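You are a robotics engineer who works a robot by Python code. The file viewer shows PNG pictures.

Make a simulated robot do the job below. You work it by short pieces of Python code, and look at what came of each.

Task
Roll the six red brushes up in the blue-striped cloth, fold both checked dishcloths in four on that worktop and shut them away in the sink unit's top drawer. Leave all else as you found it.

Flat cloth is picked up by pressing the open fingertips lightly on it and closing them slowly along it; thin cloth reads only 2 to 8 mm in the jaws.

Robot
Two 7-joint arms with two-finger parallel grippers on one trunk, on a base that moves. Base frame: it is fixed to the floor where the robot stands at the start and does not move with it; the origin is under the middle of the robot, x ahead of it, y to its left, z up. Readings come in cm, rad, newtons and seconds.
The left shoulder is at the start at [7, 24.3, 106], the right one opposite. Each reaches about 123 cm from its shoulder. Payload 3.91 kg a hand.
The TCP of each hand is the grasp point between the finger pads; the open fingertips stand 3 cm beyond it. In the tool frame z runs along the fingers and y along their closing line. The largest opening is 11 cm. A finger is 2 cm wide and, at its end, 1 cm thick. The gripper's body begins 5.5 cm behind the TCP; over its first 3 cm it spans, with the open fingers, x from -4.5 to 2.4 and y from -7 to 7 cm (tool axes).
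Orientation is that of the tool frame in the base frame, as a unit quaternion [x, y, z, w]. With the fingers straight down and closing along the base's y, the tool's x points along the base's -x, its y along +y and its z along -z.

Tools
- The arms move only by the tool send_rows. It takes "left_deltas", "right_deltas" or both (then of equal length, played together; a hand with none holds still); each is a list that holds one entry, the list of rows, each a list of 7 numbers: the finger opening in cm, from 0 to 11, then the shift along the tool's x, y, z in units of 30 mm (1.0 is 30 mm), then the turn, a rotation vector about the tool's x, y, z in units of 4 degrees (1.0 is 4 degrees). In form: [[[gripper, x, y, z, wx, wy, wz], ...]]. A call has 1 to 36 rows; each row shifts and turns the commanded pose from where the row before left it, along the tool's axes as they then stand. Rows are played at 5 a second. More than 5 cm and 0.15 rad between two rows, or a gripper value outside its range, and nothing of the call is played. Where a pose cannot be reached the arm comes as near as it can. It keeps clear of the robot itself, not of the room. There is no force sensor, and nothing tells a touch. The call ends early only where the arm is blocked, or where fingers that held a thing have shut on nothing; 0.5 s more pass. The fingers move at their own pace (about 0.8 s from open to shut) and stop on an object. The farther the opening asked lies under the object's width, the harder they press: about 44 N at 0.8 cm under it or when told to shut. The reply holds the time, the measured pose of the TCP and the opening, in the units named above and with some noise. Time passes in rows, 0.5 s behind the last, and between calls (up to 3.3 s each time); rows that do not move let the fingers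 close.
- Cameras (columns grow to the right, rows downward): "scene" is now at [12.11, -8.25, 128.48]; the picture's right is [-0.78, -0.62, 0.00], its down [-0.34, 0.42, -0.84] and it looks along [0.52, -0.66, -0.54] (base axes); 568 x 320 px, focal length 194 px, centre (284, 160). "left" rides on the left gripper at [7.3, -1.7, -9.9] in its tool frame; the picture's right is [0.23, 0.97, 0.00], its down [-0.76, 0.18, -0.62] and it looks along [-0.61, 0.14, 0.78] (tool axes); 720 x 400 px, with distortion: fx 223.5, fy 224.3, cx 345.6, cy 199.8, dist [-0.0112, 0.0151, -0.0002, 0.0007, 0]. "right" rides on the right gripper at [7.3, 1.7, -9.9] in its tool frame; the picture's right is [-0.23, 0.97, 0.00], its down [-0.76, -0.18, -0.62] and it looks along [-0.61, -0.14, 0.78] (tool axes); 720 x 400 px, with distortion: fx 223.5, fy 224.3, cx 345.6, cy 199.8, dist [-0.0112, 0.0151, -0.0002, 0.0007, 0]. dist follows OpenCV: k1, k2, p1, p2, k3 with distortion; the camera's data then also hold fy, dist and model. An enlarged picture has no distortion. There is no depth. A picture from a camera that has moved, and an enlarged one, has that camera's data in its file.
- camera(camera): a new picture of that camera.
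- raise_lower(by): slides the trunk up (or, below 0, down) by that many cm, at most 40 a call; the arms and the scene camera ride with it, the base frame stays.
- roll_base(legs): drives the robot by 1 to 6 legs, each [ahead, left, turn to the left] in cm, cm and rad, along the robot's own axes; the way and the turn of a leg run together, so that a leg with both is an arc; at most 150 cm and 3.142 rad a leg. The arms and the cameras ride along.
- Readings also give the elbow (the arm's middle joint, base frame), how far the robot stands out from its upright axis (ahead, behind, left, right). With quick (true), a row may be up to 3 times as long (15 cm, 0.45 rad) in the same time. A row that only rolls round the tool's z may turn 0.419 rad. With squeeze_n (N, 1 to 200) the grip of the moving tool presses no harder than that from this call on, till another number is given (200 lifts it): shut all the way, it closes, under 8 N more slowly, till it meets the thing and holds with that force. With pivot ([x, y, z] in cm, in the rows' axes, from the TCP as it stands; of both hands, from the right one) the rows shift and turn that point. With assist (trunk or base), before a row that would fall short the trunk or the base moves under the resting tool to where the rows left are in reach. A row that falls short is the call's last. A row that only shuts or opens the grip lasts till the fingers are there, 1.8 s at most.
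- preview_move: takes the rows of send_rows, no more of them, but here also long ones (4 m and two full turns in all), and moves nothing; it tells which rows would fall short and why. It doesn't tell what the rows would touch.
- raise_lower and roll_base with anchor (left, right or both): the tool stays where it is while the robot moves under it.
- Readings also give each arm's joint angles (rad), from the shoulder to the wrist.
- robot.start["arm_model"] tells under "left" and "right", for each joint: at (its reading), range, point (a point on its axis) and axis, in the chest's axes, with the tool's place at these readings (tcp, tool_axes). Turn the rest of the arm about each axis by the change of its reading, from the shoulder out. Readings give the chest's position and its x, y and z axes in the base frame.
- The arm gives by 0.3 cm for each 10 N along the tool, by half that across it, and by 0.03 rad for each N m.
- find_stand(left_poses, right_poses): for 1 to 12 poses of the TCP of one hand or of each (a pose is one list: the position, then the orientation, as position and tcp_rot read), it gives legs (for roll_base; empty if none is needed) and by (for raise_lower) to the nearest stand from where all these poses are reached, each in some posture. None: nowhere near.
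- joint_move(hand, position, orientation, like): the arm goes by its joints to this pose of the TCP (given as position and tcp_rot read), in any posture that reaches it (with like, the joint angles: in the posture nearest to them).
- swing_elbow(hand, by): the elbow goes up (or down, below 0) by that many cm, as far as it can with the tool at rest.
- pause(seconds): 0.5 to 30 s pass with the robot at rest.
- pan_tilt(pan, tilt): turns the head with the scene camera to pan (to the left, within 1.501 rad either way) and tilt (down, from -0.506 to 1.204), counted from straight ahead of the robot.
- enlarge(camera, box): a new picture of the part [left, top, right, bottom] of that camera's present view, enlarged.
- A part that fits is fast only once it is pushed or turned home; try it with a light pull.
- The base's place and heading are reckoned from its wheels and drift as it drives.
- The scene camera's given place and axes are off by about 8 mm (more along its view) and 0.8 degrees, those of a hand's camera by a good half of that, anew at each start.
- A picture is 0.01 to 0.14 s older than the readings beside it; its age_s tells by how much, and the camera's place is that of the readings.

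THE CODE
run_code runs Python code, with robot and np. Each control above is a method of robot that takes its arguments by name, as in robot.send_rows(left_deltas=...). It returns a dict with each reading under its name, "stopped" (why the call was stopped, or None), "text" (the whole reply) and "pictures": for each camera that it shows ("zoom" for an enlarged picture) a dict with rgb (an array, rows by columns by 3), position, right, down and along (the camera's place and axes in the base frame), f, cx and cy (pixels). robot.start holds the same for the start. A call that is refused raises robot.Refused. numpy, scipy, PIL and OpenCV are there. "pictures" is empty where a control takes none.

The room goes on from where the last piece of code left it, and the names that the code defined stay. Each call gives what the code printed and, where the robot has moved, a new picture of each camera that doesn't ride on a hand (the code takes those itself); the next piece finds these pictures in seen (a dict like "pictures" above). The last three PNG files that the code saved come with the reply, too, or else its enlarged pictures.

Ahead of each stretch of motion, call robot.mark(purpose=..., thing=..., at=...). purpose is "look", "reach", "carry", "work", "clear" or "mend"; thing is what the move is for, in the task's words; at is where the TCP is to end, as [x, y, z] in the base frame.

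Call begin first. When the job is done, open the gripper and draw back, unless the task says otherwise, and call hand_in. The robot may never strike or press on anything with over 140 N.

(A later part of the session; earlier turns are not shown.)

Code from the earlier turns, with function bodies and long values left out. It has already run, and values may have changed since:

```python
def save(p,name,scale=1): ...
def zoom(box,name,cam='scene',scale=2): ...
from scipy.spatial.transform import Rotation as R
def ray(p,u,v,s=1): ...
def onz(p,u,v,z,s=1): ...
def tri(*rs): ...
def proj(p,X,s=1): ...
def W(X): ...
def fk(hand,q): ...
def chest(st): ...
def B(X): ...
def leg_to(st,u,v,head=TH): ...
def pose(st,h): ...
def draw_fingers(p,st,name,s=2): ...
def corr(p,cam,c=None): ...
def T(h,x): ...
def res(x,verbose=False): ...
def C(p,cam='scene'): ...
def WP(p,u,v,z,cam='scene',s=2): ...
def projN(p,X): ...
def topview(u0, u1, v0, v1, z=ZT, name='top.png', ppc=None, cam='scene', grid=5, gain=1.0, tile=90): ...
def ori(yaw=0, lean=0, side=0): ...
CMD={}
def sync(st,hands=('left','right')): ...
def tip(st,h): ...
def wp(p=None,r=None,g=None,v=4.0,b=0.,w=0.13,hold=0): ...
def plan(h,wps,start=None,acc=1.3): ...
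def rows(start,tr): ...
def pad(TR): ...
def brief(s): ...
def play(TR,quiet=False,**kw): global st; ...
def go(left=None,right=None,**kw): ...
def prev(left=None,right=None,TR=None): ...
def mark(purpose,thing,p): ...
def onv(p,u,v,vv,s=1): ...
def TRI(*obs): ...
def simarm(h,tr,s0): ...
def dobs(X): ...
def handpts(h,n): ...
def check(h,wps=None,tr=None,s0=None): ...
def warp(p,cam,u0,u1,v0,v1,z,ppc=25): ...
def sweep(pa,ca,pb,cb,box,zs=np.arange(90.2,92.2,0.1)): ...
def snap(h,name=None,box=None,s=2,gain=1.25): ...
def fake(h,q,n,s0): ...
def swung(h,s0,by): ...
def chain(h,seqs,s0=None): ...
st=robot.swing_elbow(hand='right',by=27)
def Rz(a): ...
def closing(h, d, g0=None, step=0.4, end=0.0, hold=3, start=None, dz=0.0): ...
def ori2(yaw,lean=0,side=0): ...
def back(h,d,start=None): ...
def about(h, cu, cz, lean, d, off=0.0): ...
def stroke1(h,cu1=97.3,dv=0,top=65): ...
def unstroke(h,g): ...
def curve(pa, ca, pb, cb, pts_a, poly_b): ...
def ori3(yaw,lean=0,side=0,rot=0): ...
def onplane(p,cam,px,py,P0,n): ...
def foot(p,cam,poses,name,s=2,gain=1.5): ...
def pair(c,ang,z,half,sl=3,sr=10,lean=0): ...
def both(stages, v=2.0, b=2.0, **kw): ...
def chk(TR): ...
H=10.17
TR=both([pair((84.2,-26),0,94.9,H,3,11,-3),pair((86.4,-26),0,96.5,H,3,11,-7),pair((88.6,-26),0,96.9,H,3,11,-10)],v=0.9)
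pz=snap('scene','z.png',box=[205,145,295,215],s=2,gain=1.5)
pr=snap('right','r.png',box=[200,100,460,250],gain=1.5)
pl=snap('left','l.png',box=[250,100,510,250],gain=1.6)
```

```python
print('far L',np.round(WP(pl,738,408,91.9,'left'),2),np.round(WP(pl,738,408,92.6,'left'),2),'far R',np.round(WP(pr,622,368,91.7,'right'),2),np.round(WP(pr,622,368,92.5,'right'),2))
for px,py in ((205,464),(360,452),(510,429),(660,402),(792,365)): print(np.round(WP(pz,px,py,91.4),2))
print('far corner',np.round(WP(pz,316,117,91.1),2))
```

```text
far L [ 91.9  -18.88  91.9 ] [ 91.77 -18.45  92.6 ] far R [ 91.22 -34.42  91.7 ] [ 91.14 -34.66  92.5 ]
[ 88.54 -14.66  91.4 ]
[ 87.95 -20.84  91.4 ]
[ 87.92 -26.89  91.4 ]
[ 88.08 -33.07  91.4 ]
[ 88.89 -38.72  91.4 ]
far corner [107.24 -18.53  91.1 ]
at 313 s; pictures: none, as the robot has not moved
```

```python
TR=both([pair((90.8,-26),0,96.3,H,3,10,-16),pair((92.6,-26),0,94.7,H,3,9,-23),pair((93.4,-26),0,92.9,H,3,8,-28)],v=0.9)
chk(TR)
mark('work','blue-striped cloth',[93.4,-26,92.9])
play(TR)
pz=snap('scene','z.png',box=[205,145,295,215],s=2,gain=1.5)
pr=snap('right','r.png',box=[200,100,460,250],gain=1.5)
pl=snap('left','l.png',box=[230,100,490,250],gain=1.6)
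```

```text
left 8 rows; end elbow [ 80.59  27.04 129.32] q [ 1.51  0.8  -1.89  1.92  1.86 -1.43 -0.52] maxerr 0.0001 {}
right 8 rows; end elbow [ 91.02 -78.37 129.59] q [ 1.51  0.46 -1.9   1.81  1.88 -1.49 -0.31] maxerr 0.0001 {'hand-jug': 5.5, 'hand-spout': 6.5, 'arm-jug': 7.4, 'arm-roll': 6.3}
left tip [ 93.41 -15.8   92.92] cmd [ 93.4  -15.83  92.9 ] g 0.2 elbow [ 79.93  26.56 129.99] q [1.508, 0.803, -1.895, 1.922, 1.852, -1.415, -0.517]
right tip [ 93.42 -36.19  92.9 ] cmd [ 93.4  -36.17  92.9 ] g 0.2 elbow [ 90.6  -78.95 129.5 ] q [1.513, 0.456, -1.899, 1.812, 1.868, -1.492, -0.298]
t 315.6 stopped None
at 316 s; pictures: scene, z.png, r.png, l.png
```

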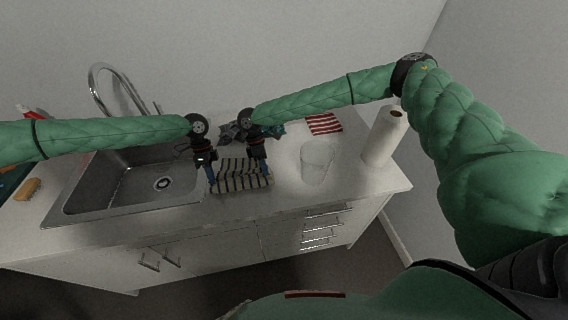

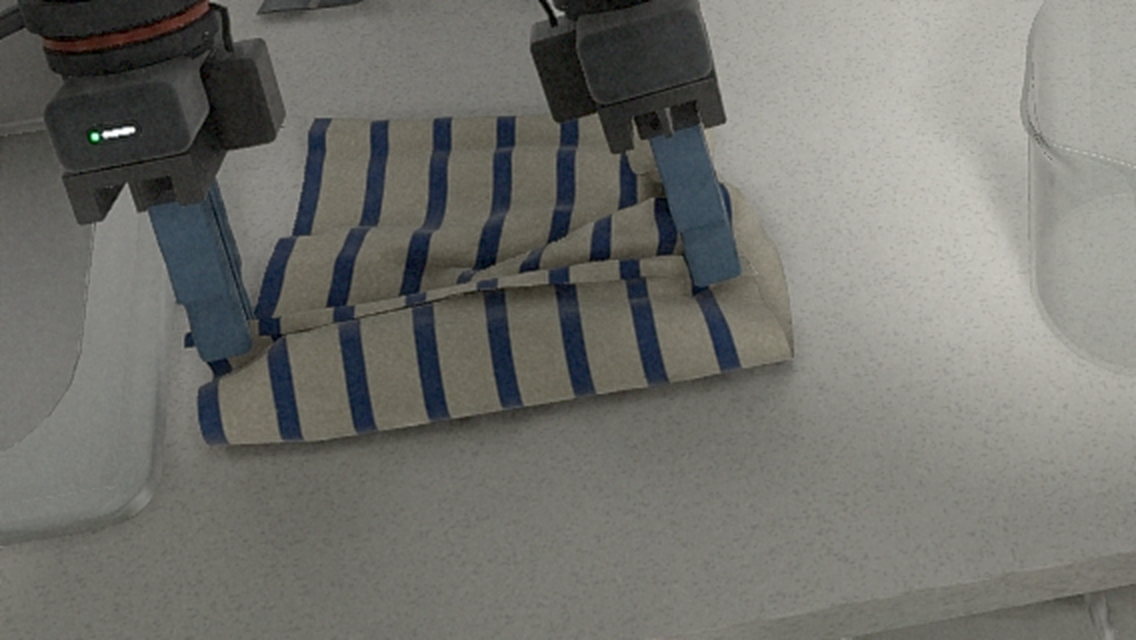

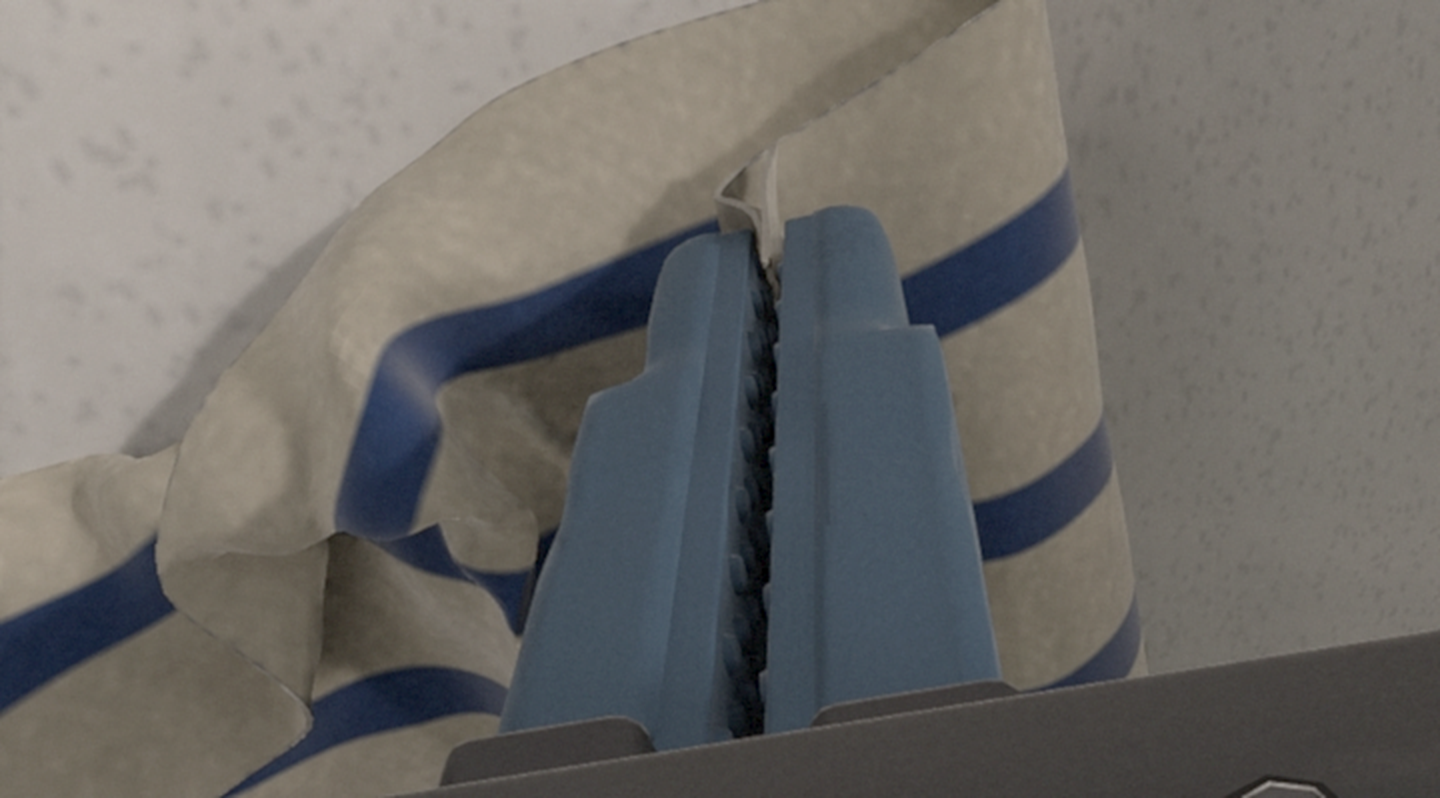

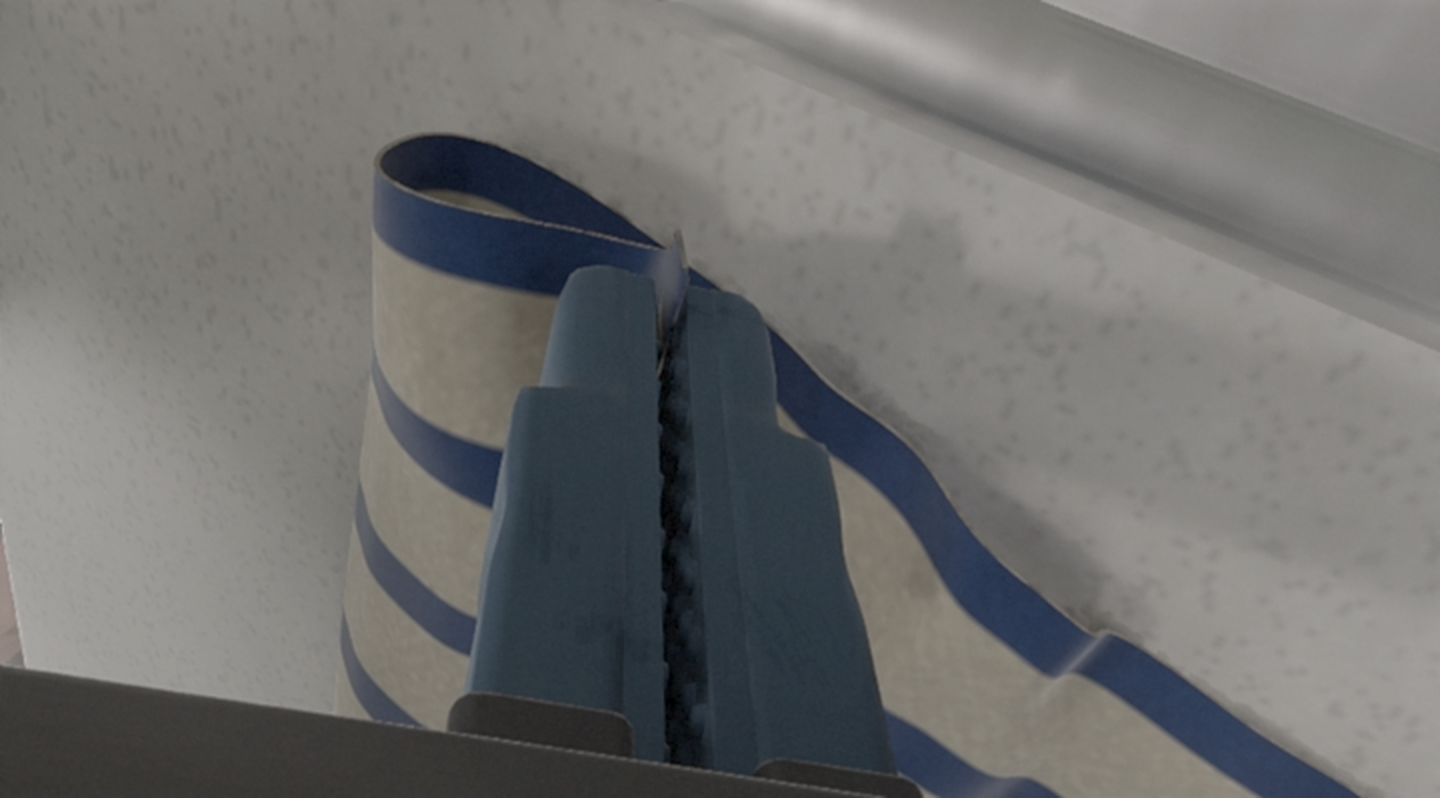

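```python
wl=[wp(CMD['left']['p']+[0.3,0,-0.1],g=2.0,v=0.3,hold=2),wp([95.8,-16.0,96.0],v=1.6,b=1.5),wp([105.2,-18.8,96.0],ori3(-90,0,4,-5),g=3.4,v=3)]
wr=[wp(CMD['right']['p']+[0.3,0,-0.1],g=2.0,v=0.3,hold=2),wp([95.8,-36.0,96.5],v=1.6,b=1.5),wp([102.5,-36.0,97.0],ori3(90,0,0,0),g=3.4,v=3)]
check('left',wl); check('right',wr)
mark('reach','blue-striped cloth',[104,-27,91])
go(left=wl,right=wr)
pz=snap('scene','z.png',box=[205,135,295,205],s=2,gain=1.5)
pr=snap('right','r.png',box=[200,90,560,280],gain=1.5)
pl=snap('left','l.png',box=[130,90,490,280],gain=1.6)
```

```text
left 12 rows; end elbow [ 82.21  25.45 132.25] q [ 1.57  0.76 -1.87  1.91  1.5  -1.24 -0.51] maxerr 0.0001 {}
right 13 rows; end elbow [ 89.64 -81.97 134.31] q [ 1.61  0.53 -1.88  1.91  1.5  -1.28 -0.18] maxerr 0.0001 {'hand-jug': 5.7, 'arm-jug': 7.4, 'arm-roll': 6.2}
left tip [105.26 -18.79  96.05] cmd [105.2 -18.8  96. ] g 3.41 elbow [ 81.57  24.96 132.7 ] q [1.58, 0.764, -1.868, 1.916, 1.499, -1.234, -0.506]
right tip [102.48 -36.01  96.99] cmd [102.5 -36.   97. ] g 3.41 elbow [ 89.19 -82.35 134.4 ] q [1.614, 0.525, -1.89, 1.911, 1.492, -1.279, -0.173]
t 319.5 stopped None
at 319 s; pictures: scene, z.png, r.png, l.png
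```

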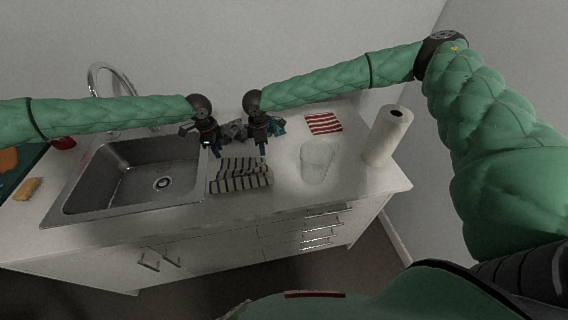

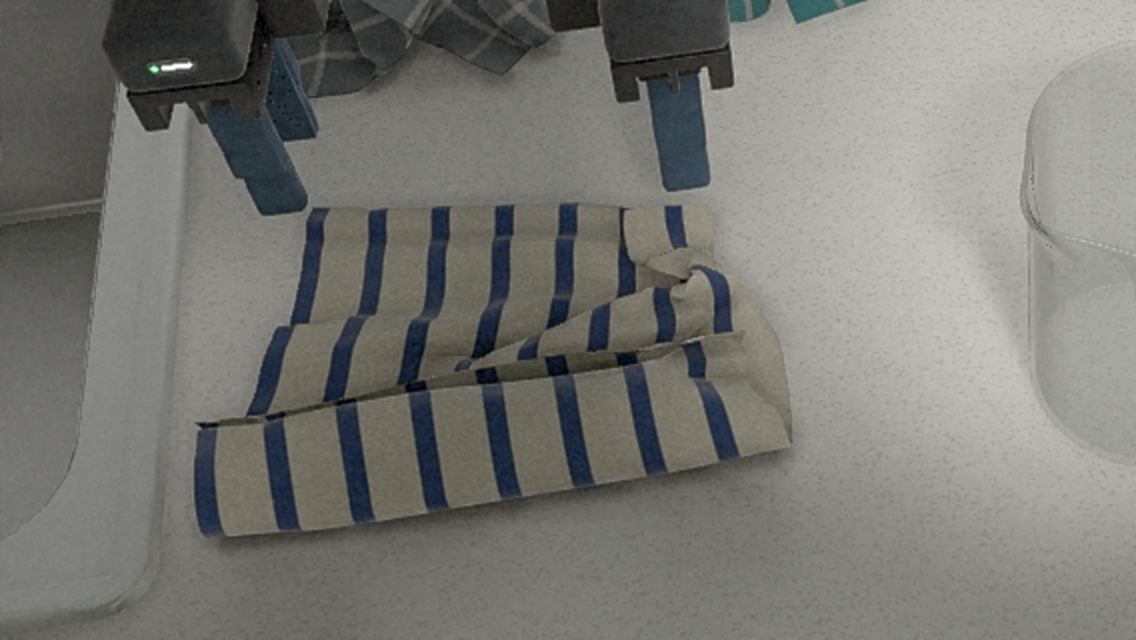

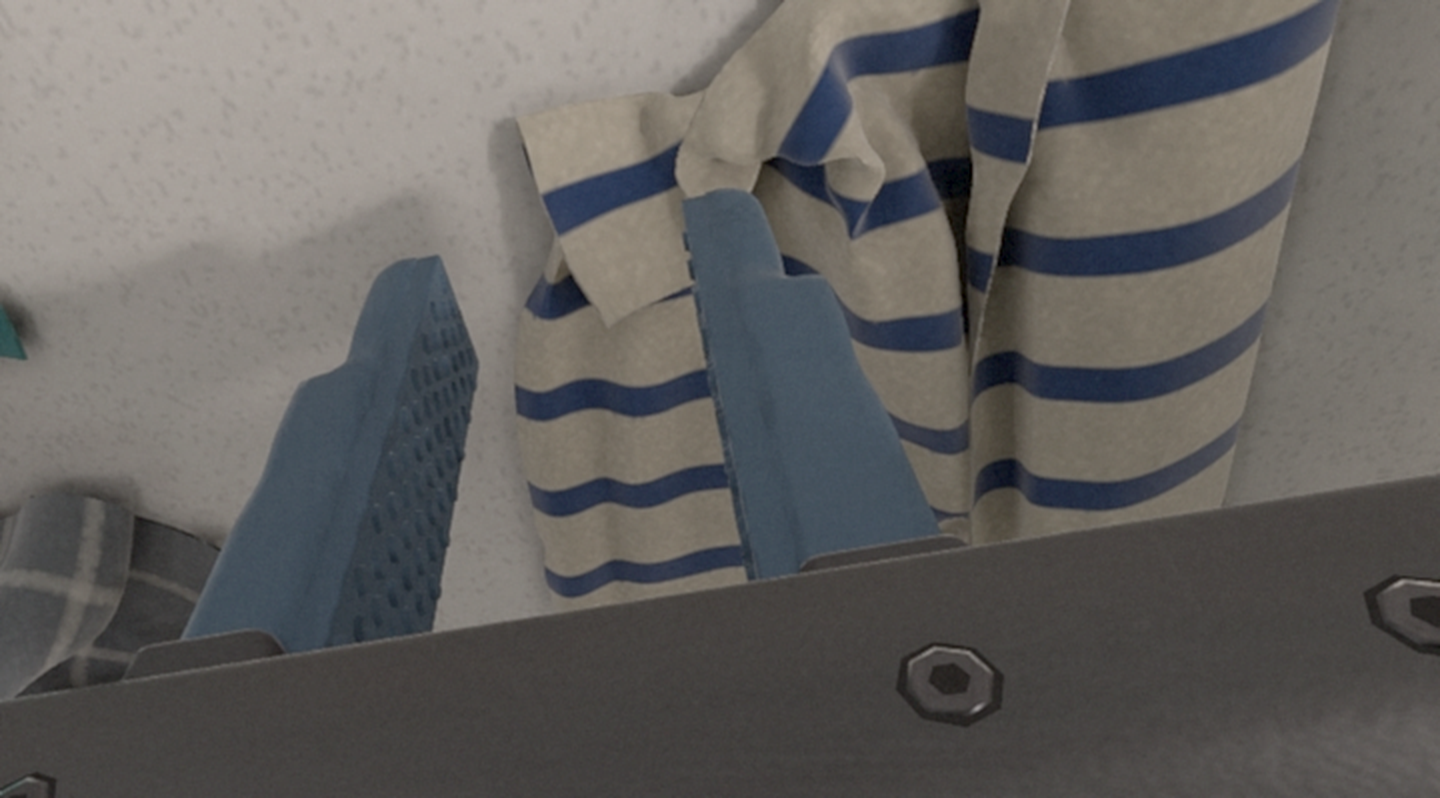

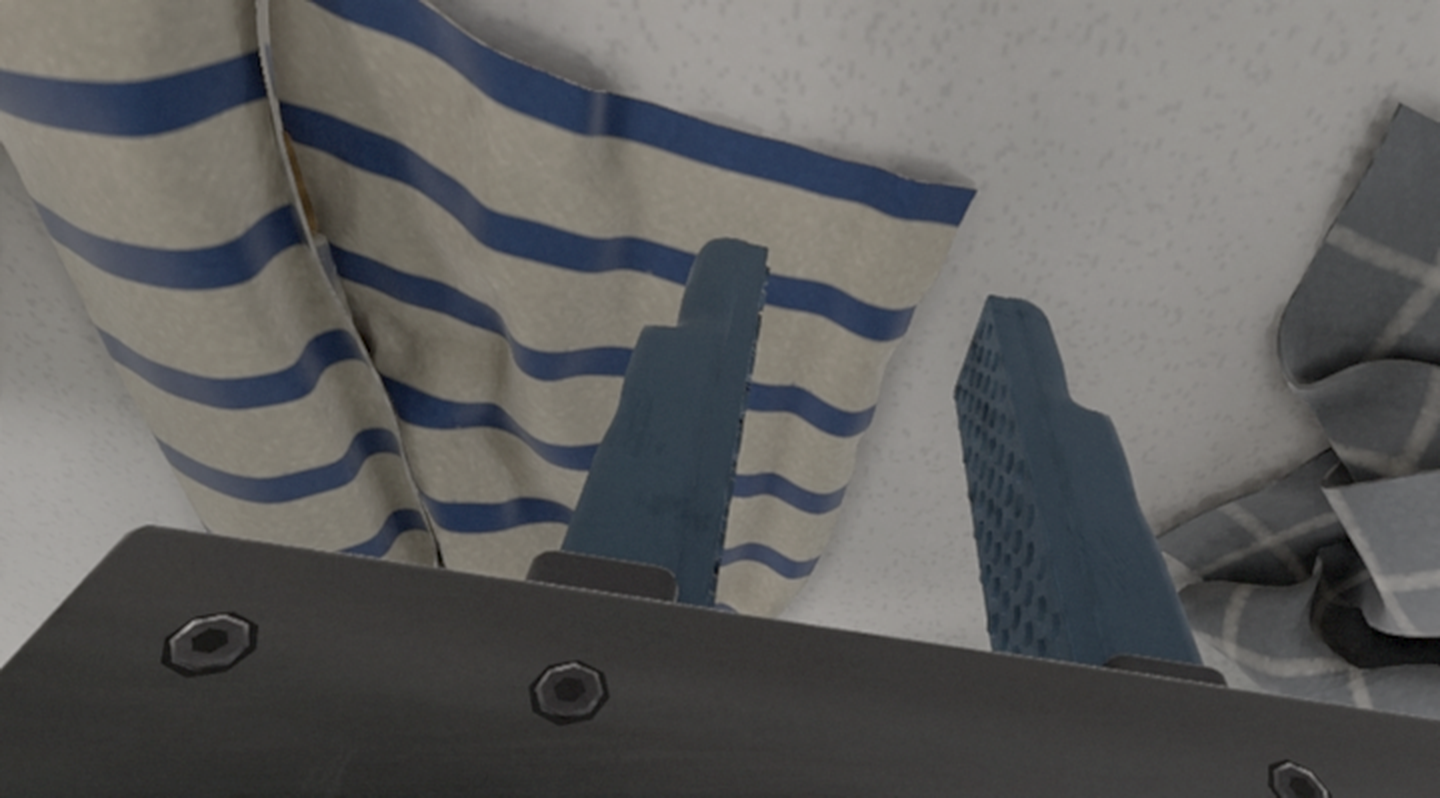

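```python
pz2=snap('scene','z.png',box=[243,150,273,170],s=2,gain=1.5)
pr2=snap('right','r.png',box=[300,90,430,180],gain=1.5)
```

```text
at 319 s; pictures: z.png, r.png
```

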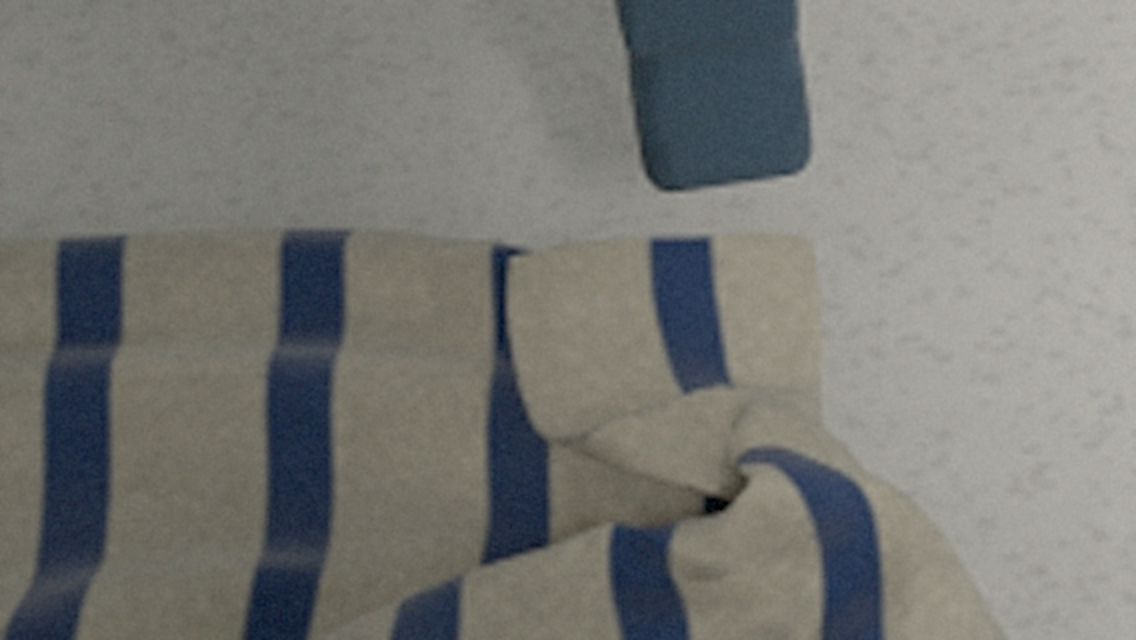

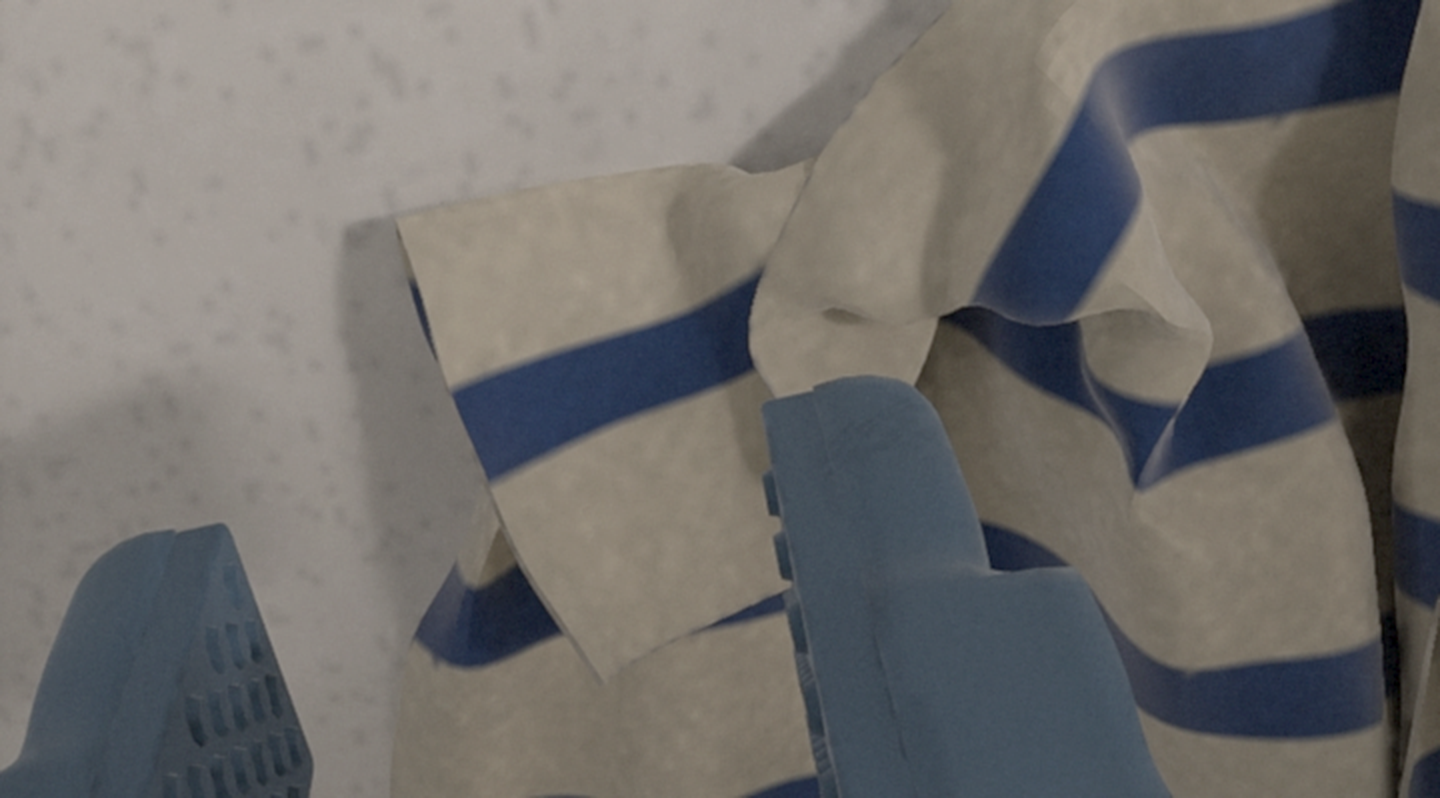

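```python
for nm,a,b in (('corner',(508,257),(605,682)),('stripe L',(651,240),(492,484)),('stripe R',(710,238),(453,391)),('fold far',(812,240),(397,218)),('under stripe L',(491,245),(416,638)),('twist stripe',(740,462),(975,302))):
    print(nm,TRI(('scene',pz2,*a),('right',pr2,*b)))
print('near tongue',TRI(('scene',pz2,556,443),('right',pr,690,290)))
print('FL',TRI(('scene',pz,311,209),('left',pl,976,190)),'stripe2',TRI(('scene',pz,369,210),('left',pl,915,307)))
print('flap edge L',TRI(('scene',pz,264,417),('left',pl,258,50)),'R',TRI(('scene',pz,702,341),('right',pr,1032,120)))
```

```text
corner (array([102.48, -33.09,  93.16]), [0.03, 0.03])
stripe L (array([103.09, -34.93,  92.46]), [0.07, 0.07])
stripe R (array([103.26, -35.71,  92.14]), [0.06, 0.06])
fold far (array([103.43, -37.08,  91.61]), [0.04, 0.04])
under stripe L (array([104.46, -32.86,  91.21]), [0.03, 0.03])
twist stripe (array([ 98.81, -35.68,  92.71]), [0.04, 0.04])
near tongue (array([100.65, -33.12,  91.75]), [0.35, 0.35])
FL (array([107.25, -18.48,  91.2 ]), [0.11, 0.11]) stripe2 (array([106.49, -21.24,  91.42]), [0.13, 0.13])
flap edge L (array([ 94.36, -17.23,  92.45]), [0.13, 0.13]) R (array([ 94.47, -35.59,  93.08]), [0.18, 0.18])
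at 319 s; pictures: none, as the robot has not moved
```

```python
sync(st)
rL=ori3(-90,0,3,-15); rR=ori3(90,0,0,0); nL=Rz(-15).apply([1,0,0])
PL=[105.65,-19.9,90.9]; PR=[102.15,-33.9,91.6]
foot(pl,'left',[(PL,rL,3.0)],'l.png'); foot(pr,'right',[(PR,rR,2.3)],'r.png')
wl=[wp([105.6,-19.8,93.5],rL,g=3.0,v=1.5,b=1),wp(PL,v=1.2)]
wr=[wp([102.15,-33.9,94.8],rR,g=2.3,v=1.5,b=0.6),wp(PR,v=1.2)]
go(left=wl,right=wr)
pz=snap('scene','z.png',box=[215,140,285,190],s=2,gain=1.5)
pr=snap('right','r.png',box=[260,100,440,210],gain=1.5)
```

```text
left tip [105.72 -19.88  91.2 ] cmd [105.65 -19.9   90.9 ] g 2.97 elbow [ 82.92  23.03 130.5 ] q [1.518, 0.717, -1.89, 1.861, 1.447, -1.199, -0.668]
right tip [102.13 -33.91  91.62] cmd [102.15 -33.9   91.6 ] g 2.29 elbow [ 90.31 -79.82 131.6 ] q [1.552, 0.473, -1.927, 1.862, 1.429, -1.222, -0.147]
t 321.1 stopped None
at 322 s; pictures: scene, l.png, z.png, r.png
```

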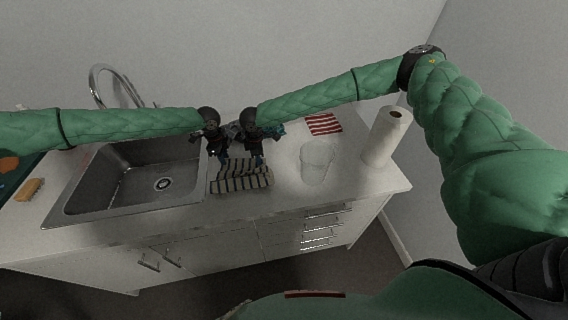

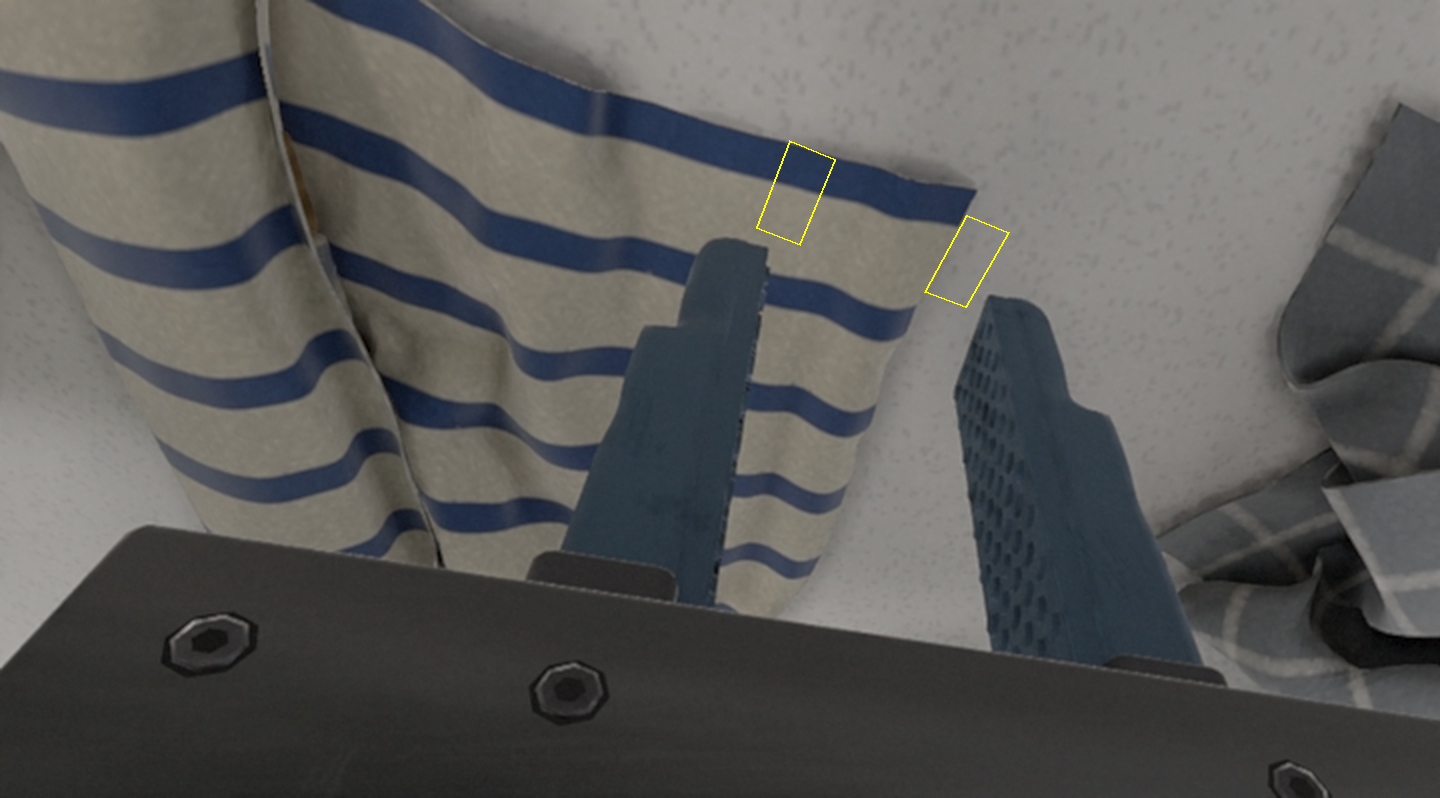

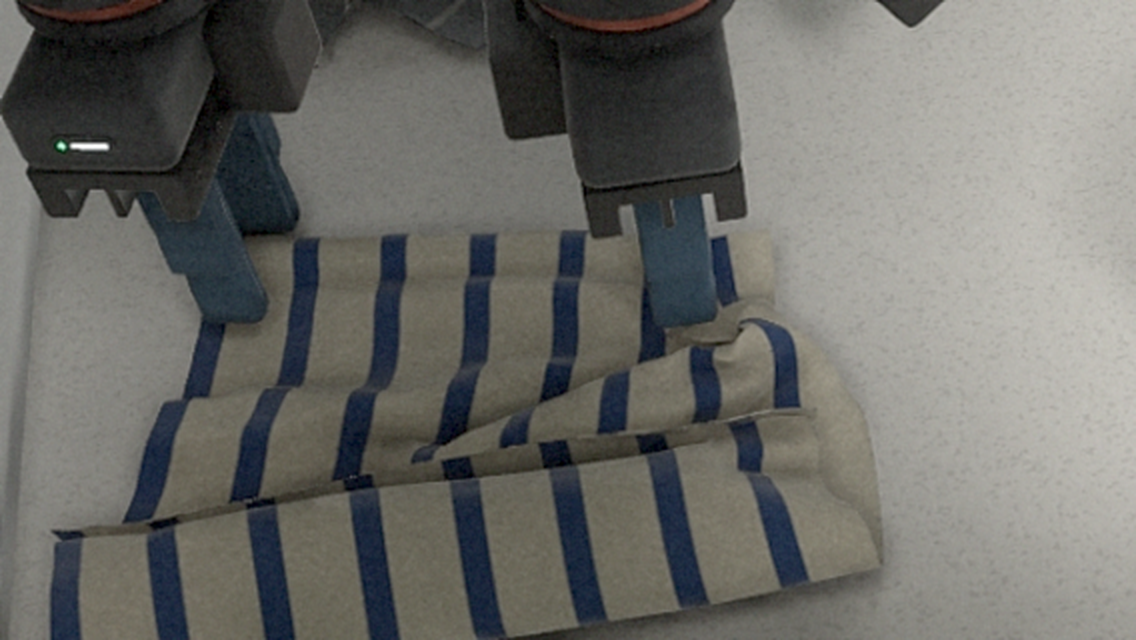

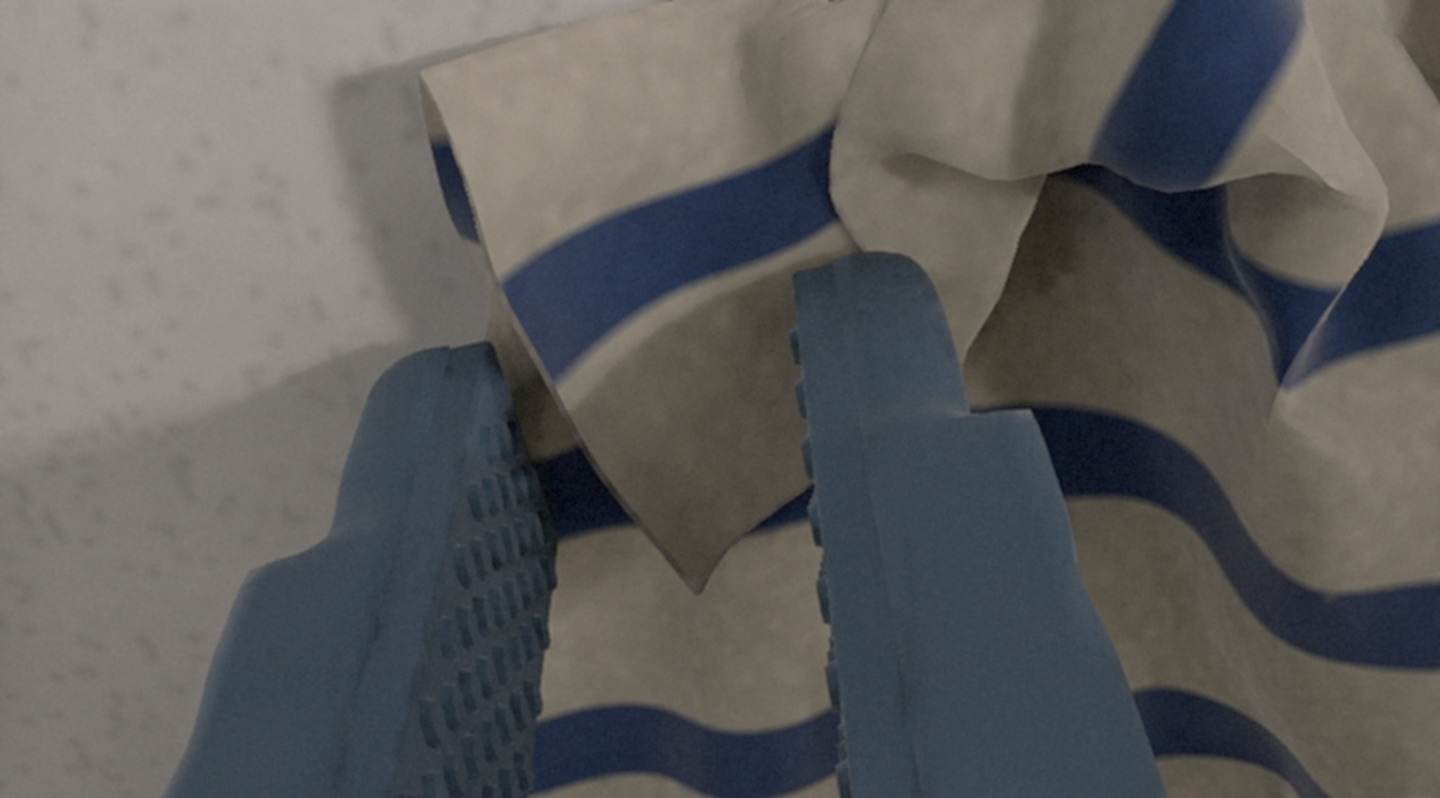

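```python
play({'left':closing('left',-nL),'right':closing('right',[-1,0,0])},squeeze_n=25)
mark('work','blue-striped cloth',[104.5,-26,94.5])
TR=both([((np.array([104.2,-18.8,93.0]),ori3(-90,0,3,-10)),(np.array([102.4,-35.5,94.2]),ori3(90,0,0,0))),
         ((np.array([104.4,-16.6,94.5]),ori3(-90,0,3,0)),(np.array([104.6,-36.0,94.8]),ori3(90,0,-3,0)))],v=0.9)
chk(TR); play(TR)
pz=snap('scene','z.png',box=[205,135,295,205],s=2,gain=1.5)
pr=snap('right','r.png',box=[260,60,620,260],gain=1.5)
pl=snap('left','l.png',box=[100,60,460,260],gain=1.6)
```

```text
left tip [104.47 -19.57  91.2 ] cmd [104.3  -19.54  90.9 ] g 0.48 elbow [ 82.46  23.6  130.5 ] q [1.518, 0.731, -1.894, 1.892, 1.433, -1.203, -0.651]
right tip [101.16 -33.87  91.66] cmd [101.1 -33.9  91.6] g 0.2 elbow [ 90.26 -79.95 131.6 ] q [1.55, 0.475, -1.927, 1.883, 1.424, -1.229, -0.122]
t 325.3 stopped None
left 7 rows; end elbow [ 80.9   26.8  131.56] q [ 1.55  0.8  -1.87  1.93  1.46 -1.24 -0.43] maxerr 0.0001 {}
right 7 rows; end elbow [ 89.51 -82.21 132.86] q [ 1.57  0.53 -1.89  1.85  1.49 -1.21 -0.24] maxerr 0.0001 {'hand-jug': 5.8}
left tip [104.45 -17.04  94.55] cmd [104.4 -16.6  94.5] g 0.2 elbow [ 80.36  26.3  132.2 ] q [1.576, 0.798, -1.888, 1.936, 1.475, -1.208, -0.429]
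right tip [104.67 -35.61  94.95] cmd [104.6 -36.   94.8] g 0.18 elbow [ 89.03 -82.74 132.6 ] q [1.581, 0.531, -1.881, 1.857, 1.497, -1.211, -0.234]
t 327.2 stopped None
at 328 s; pictures: scene, z.png, r.png, l.png
```

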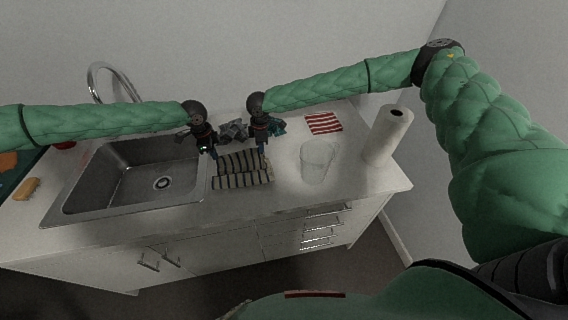

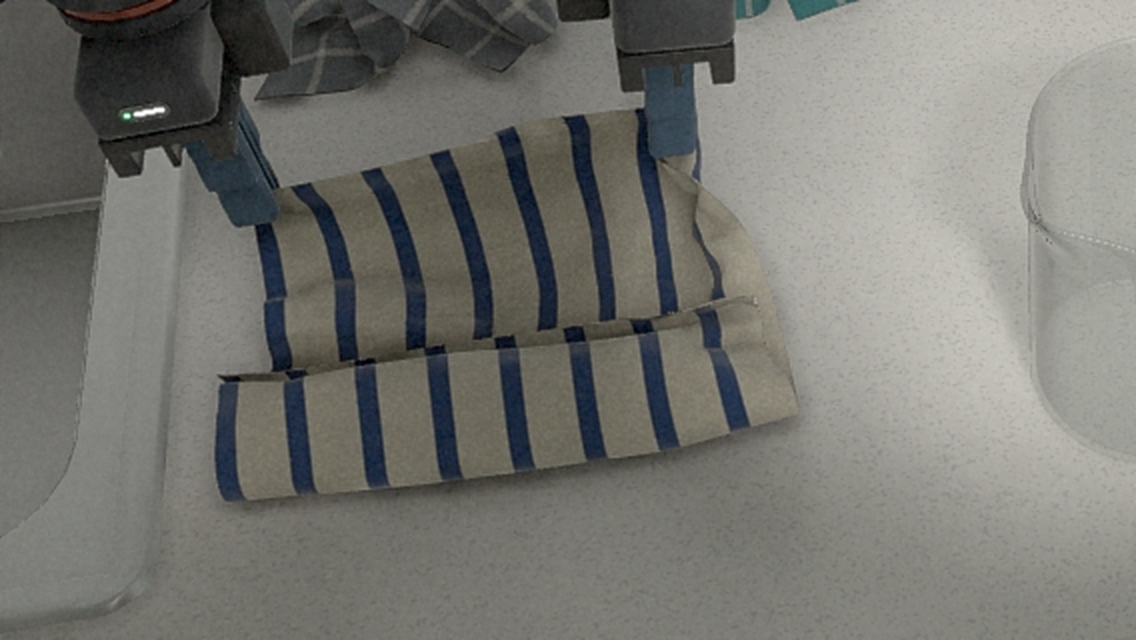

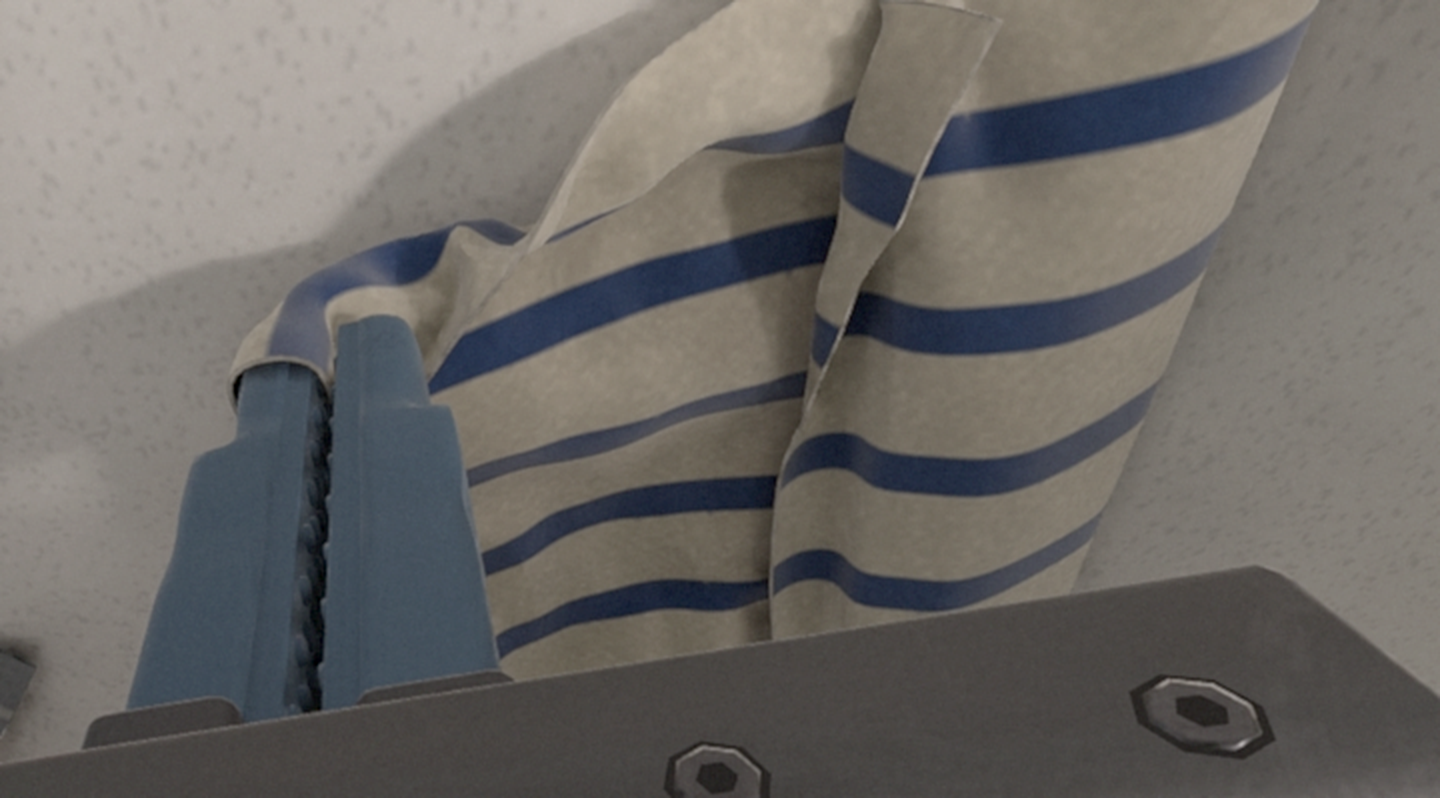

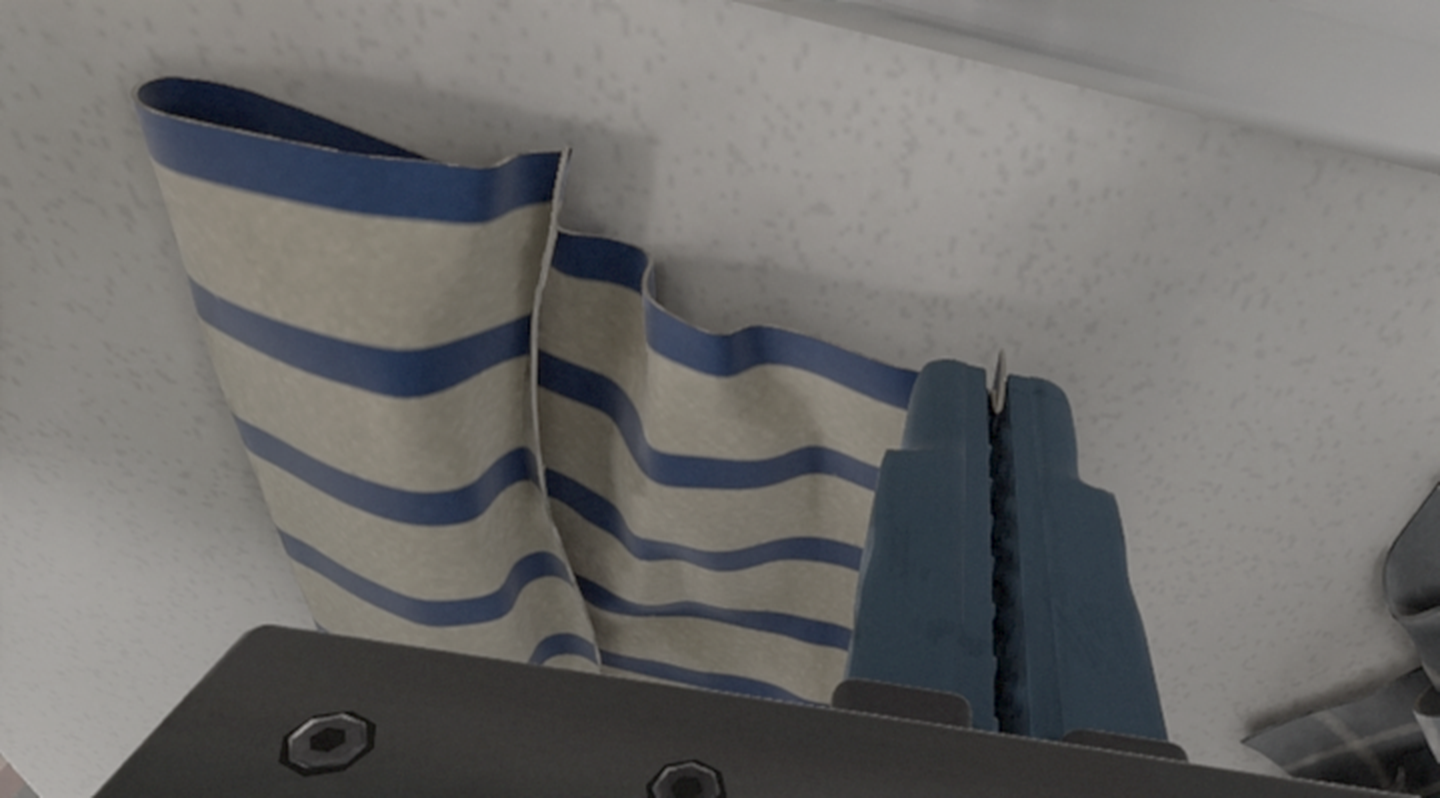

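```python
for px,py in ((232,500),(378,487),(523,469),(669,450),(797,413)): print('near',np.round(WP(pz,px,py,91.4),2))
print('flap edge L',TRI(('scene',pz,219,375),('left',pl,570,148)),TRI(('scene',pz,286,374),('left',pl,533,315)))
print('flap edge R',TRI(('scene',pz,759,299),('right',pr,1001,20)),TRI(('scene',pz,718,311),('right',pr,920,175)))
print('loop L',TRI(('scene',pz,218,490),('left',pl,135,92)))
print('s3',TRI(('scene',pz,354,362),('left',pl,533,447)),'s4',TRI(('scene',pz,424,348),('left',pl,556,553)))
```

```text
near [ 91.  -15.7  91.4]
near [ 90.53 -21.64  91.4 ]
near [ 90.31 -27.61  91.4 ]
near [ 90.13 -33.71  91.4 ]
near [ 91.  -39.3  91.4]
flap edge L (array([ 97.13, -15.08,  92.13]), [0.07, 0.07]) (array([ 96.4 , -18.01,  92.44]), [0.07, 0.07])
flap edge R (array([ 95.58, -38.31,  93.85]), [0.11, 0.11]) (array([ 95.84, -36.38,  93.22]), [0.25, 0.25])
loop L (array([ 90.95, -15.56,  92.42]), [0.14, 0.14])
s3 (array([ 96.25, -20.87,  92.67]), [0.02, 0.02]) s4 (array([ 96.45, -23.8 ,  92.61]), [0.08, 0.08])
at 328 s; pictures: none, as the robot has not moved
```

```python
H2=9.2; c=-26.25
TR=both([pair((102.6,c),0,97.9,H2,3,1,2),pair((99.2,c),0,100.3,H2,3,4,5),pair((95.2,c),0,101.0,H2,3,7,9),pair((90.9,c),0,100.0,H2,3,9,13),
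         pair((87.9,c),0,97.0,H2,3,9,17),pair((86.9,c),0,93.9,H2,3,9,20)],v=1.4)
chk(TR)
mark('work','blue-striped cloth',[87,c,92])
play(TR)
pz=snap('scene','z.png',box=[205,145,295,215],s=2,gain=1.5)
pr=snap('right','r.png',box=[120,80,440,260],gain=1.5)
pl=snap('left','l.png',box=[270,80,590,260],gain=1.6)
```

```text
left 18 rows; end elbow [ 75.22  32.25 129.49] q [ 1.52  0.94 -2.    2.45  0.82 -1.27  0.09] maxerr 0.0001 {}
right 18 rows; end elbow [ 92.33 -75.67 134.73] q [ 1.63  0.4  -2.06  2.3   1.03 -1.47  0.46] maxerr 0.0001 {'hand-jug': 6.9, 'hand-spout': 7.3}
left tip [ 86.83 -17.09  93.78] cmd [ 86.9  -17.05  93.9 ] g 0.2 elbow [ 74.59  31.59 129.8 ] q [1.499, 0.935, -2.0, 2.442, 0.778, -1.262, 0.094]
right tip [ 86.98 -35.3   93.95] cmd [ 86.9  -35.45  93.9 ] g 0.18 elbow [ 91.73 -76.2  134.7 ] q [1.623, 0.396, -2.066, 2.283, 1.016, -1.464, 0.459]
t 331.9 stopped None
at 333 s; pictures: scene, z.png, r.png, l.png
```

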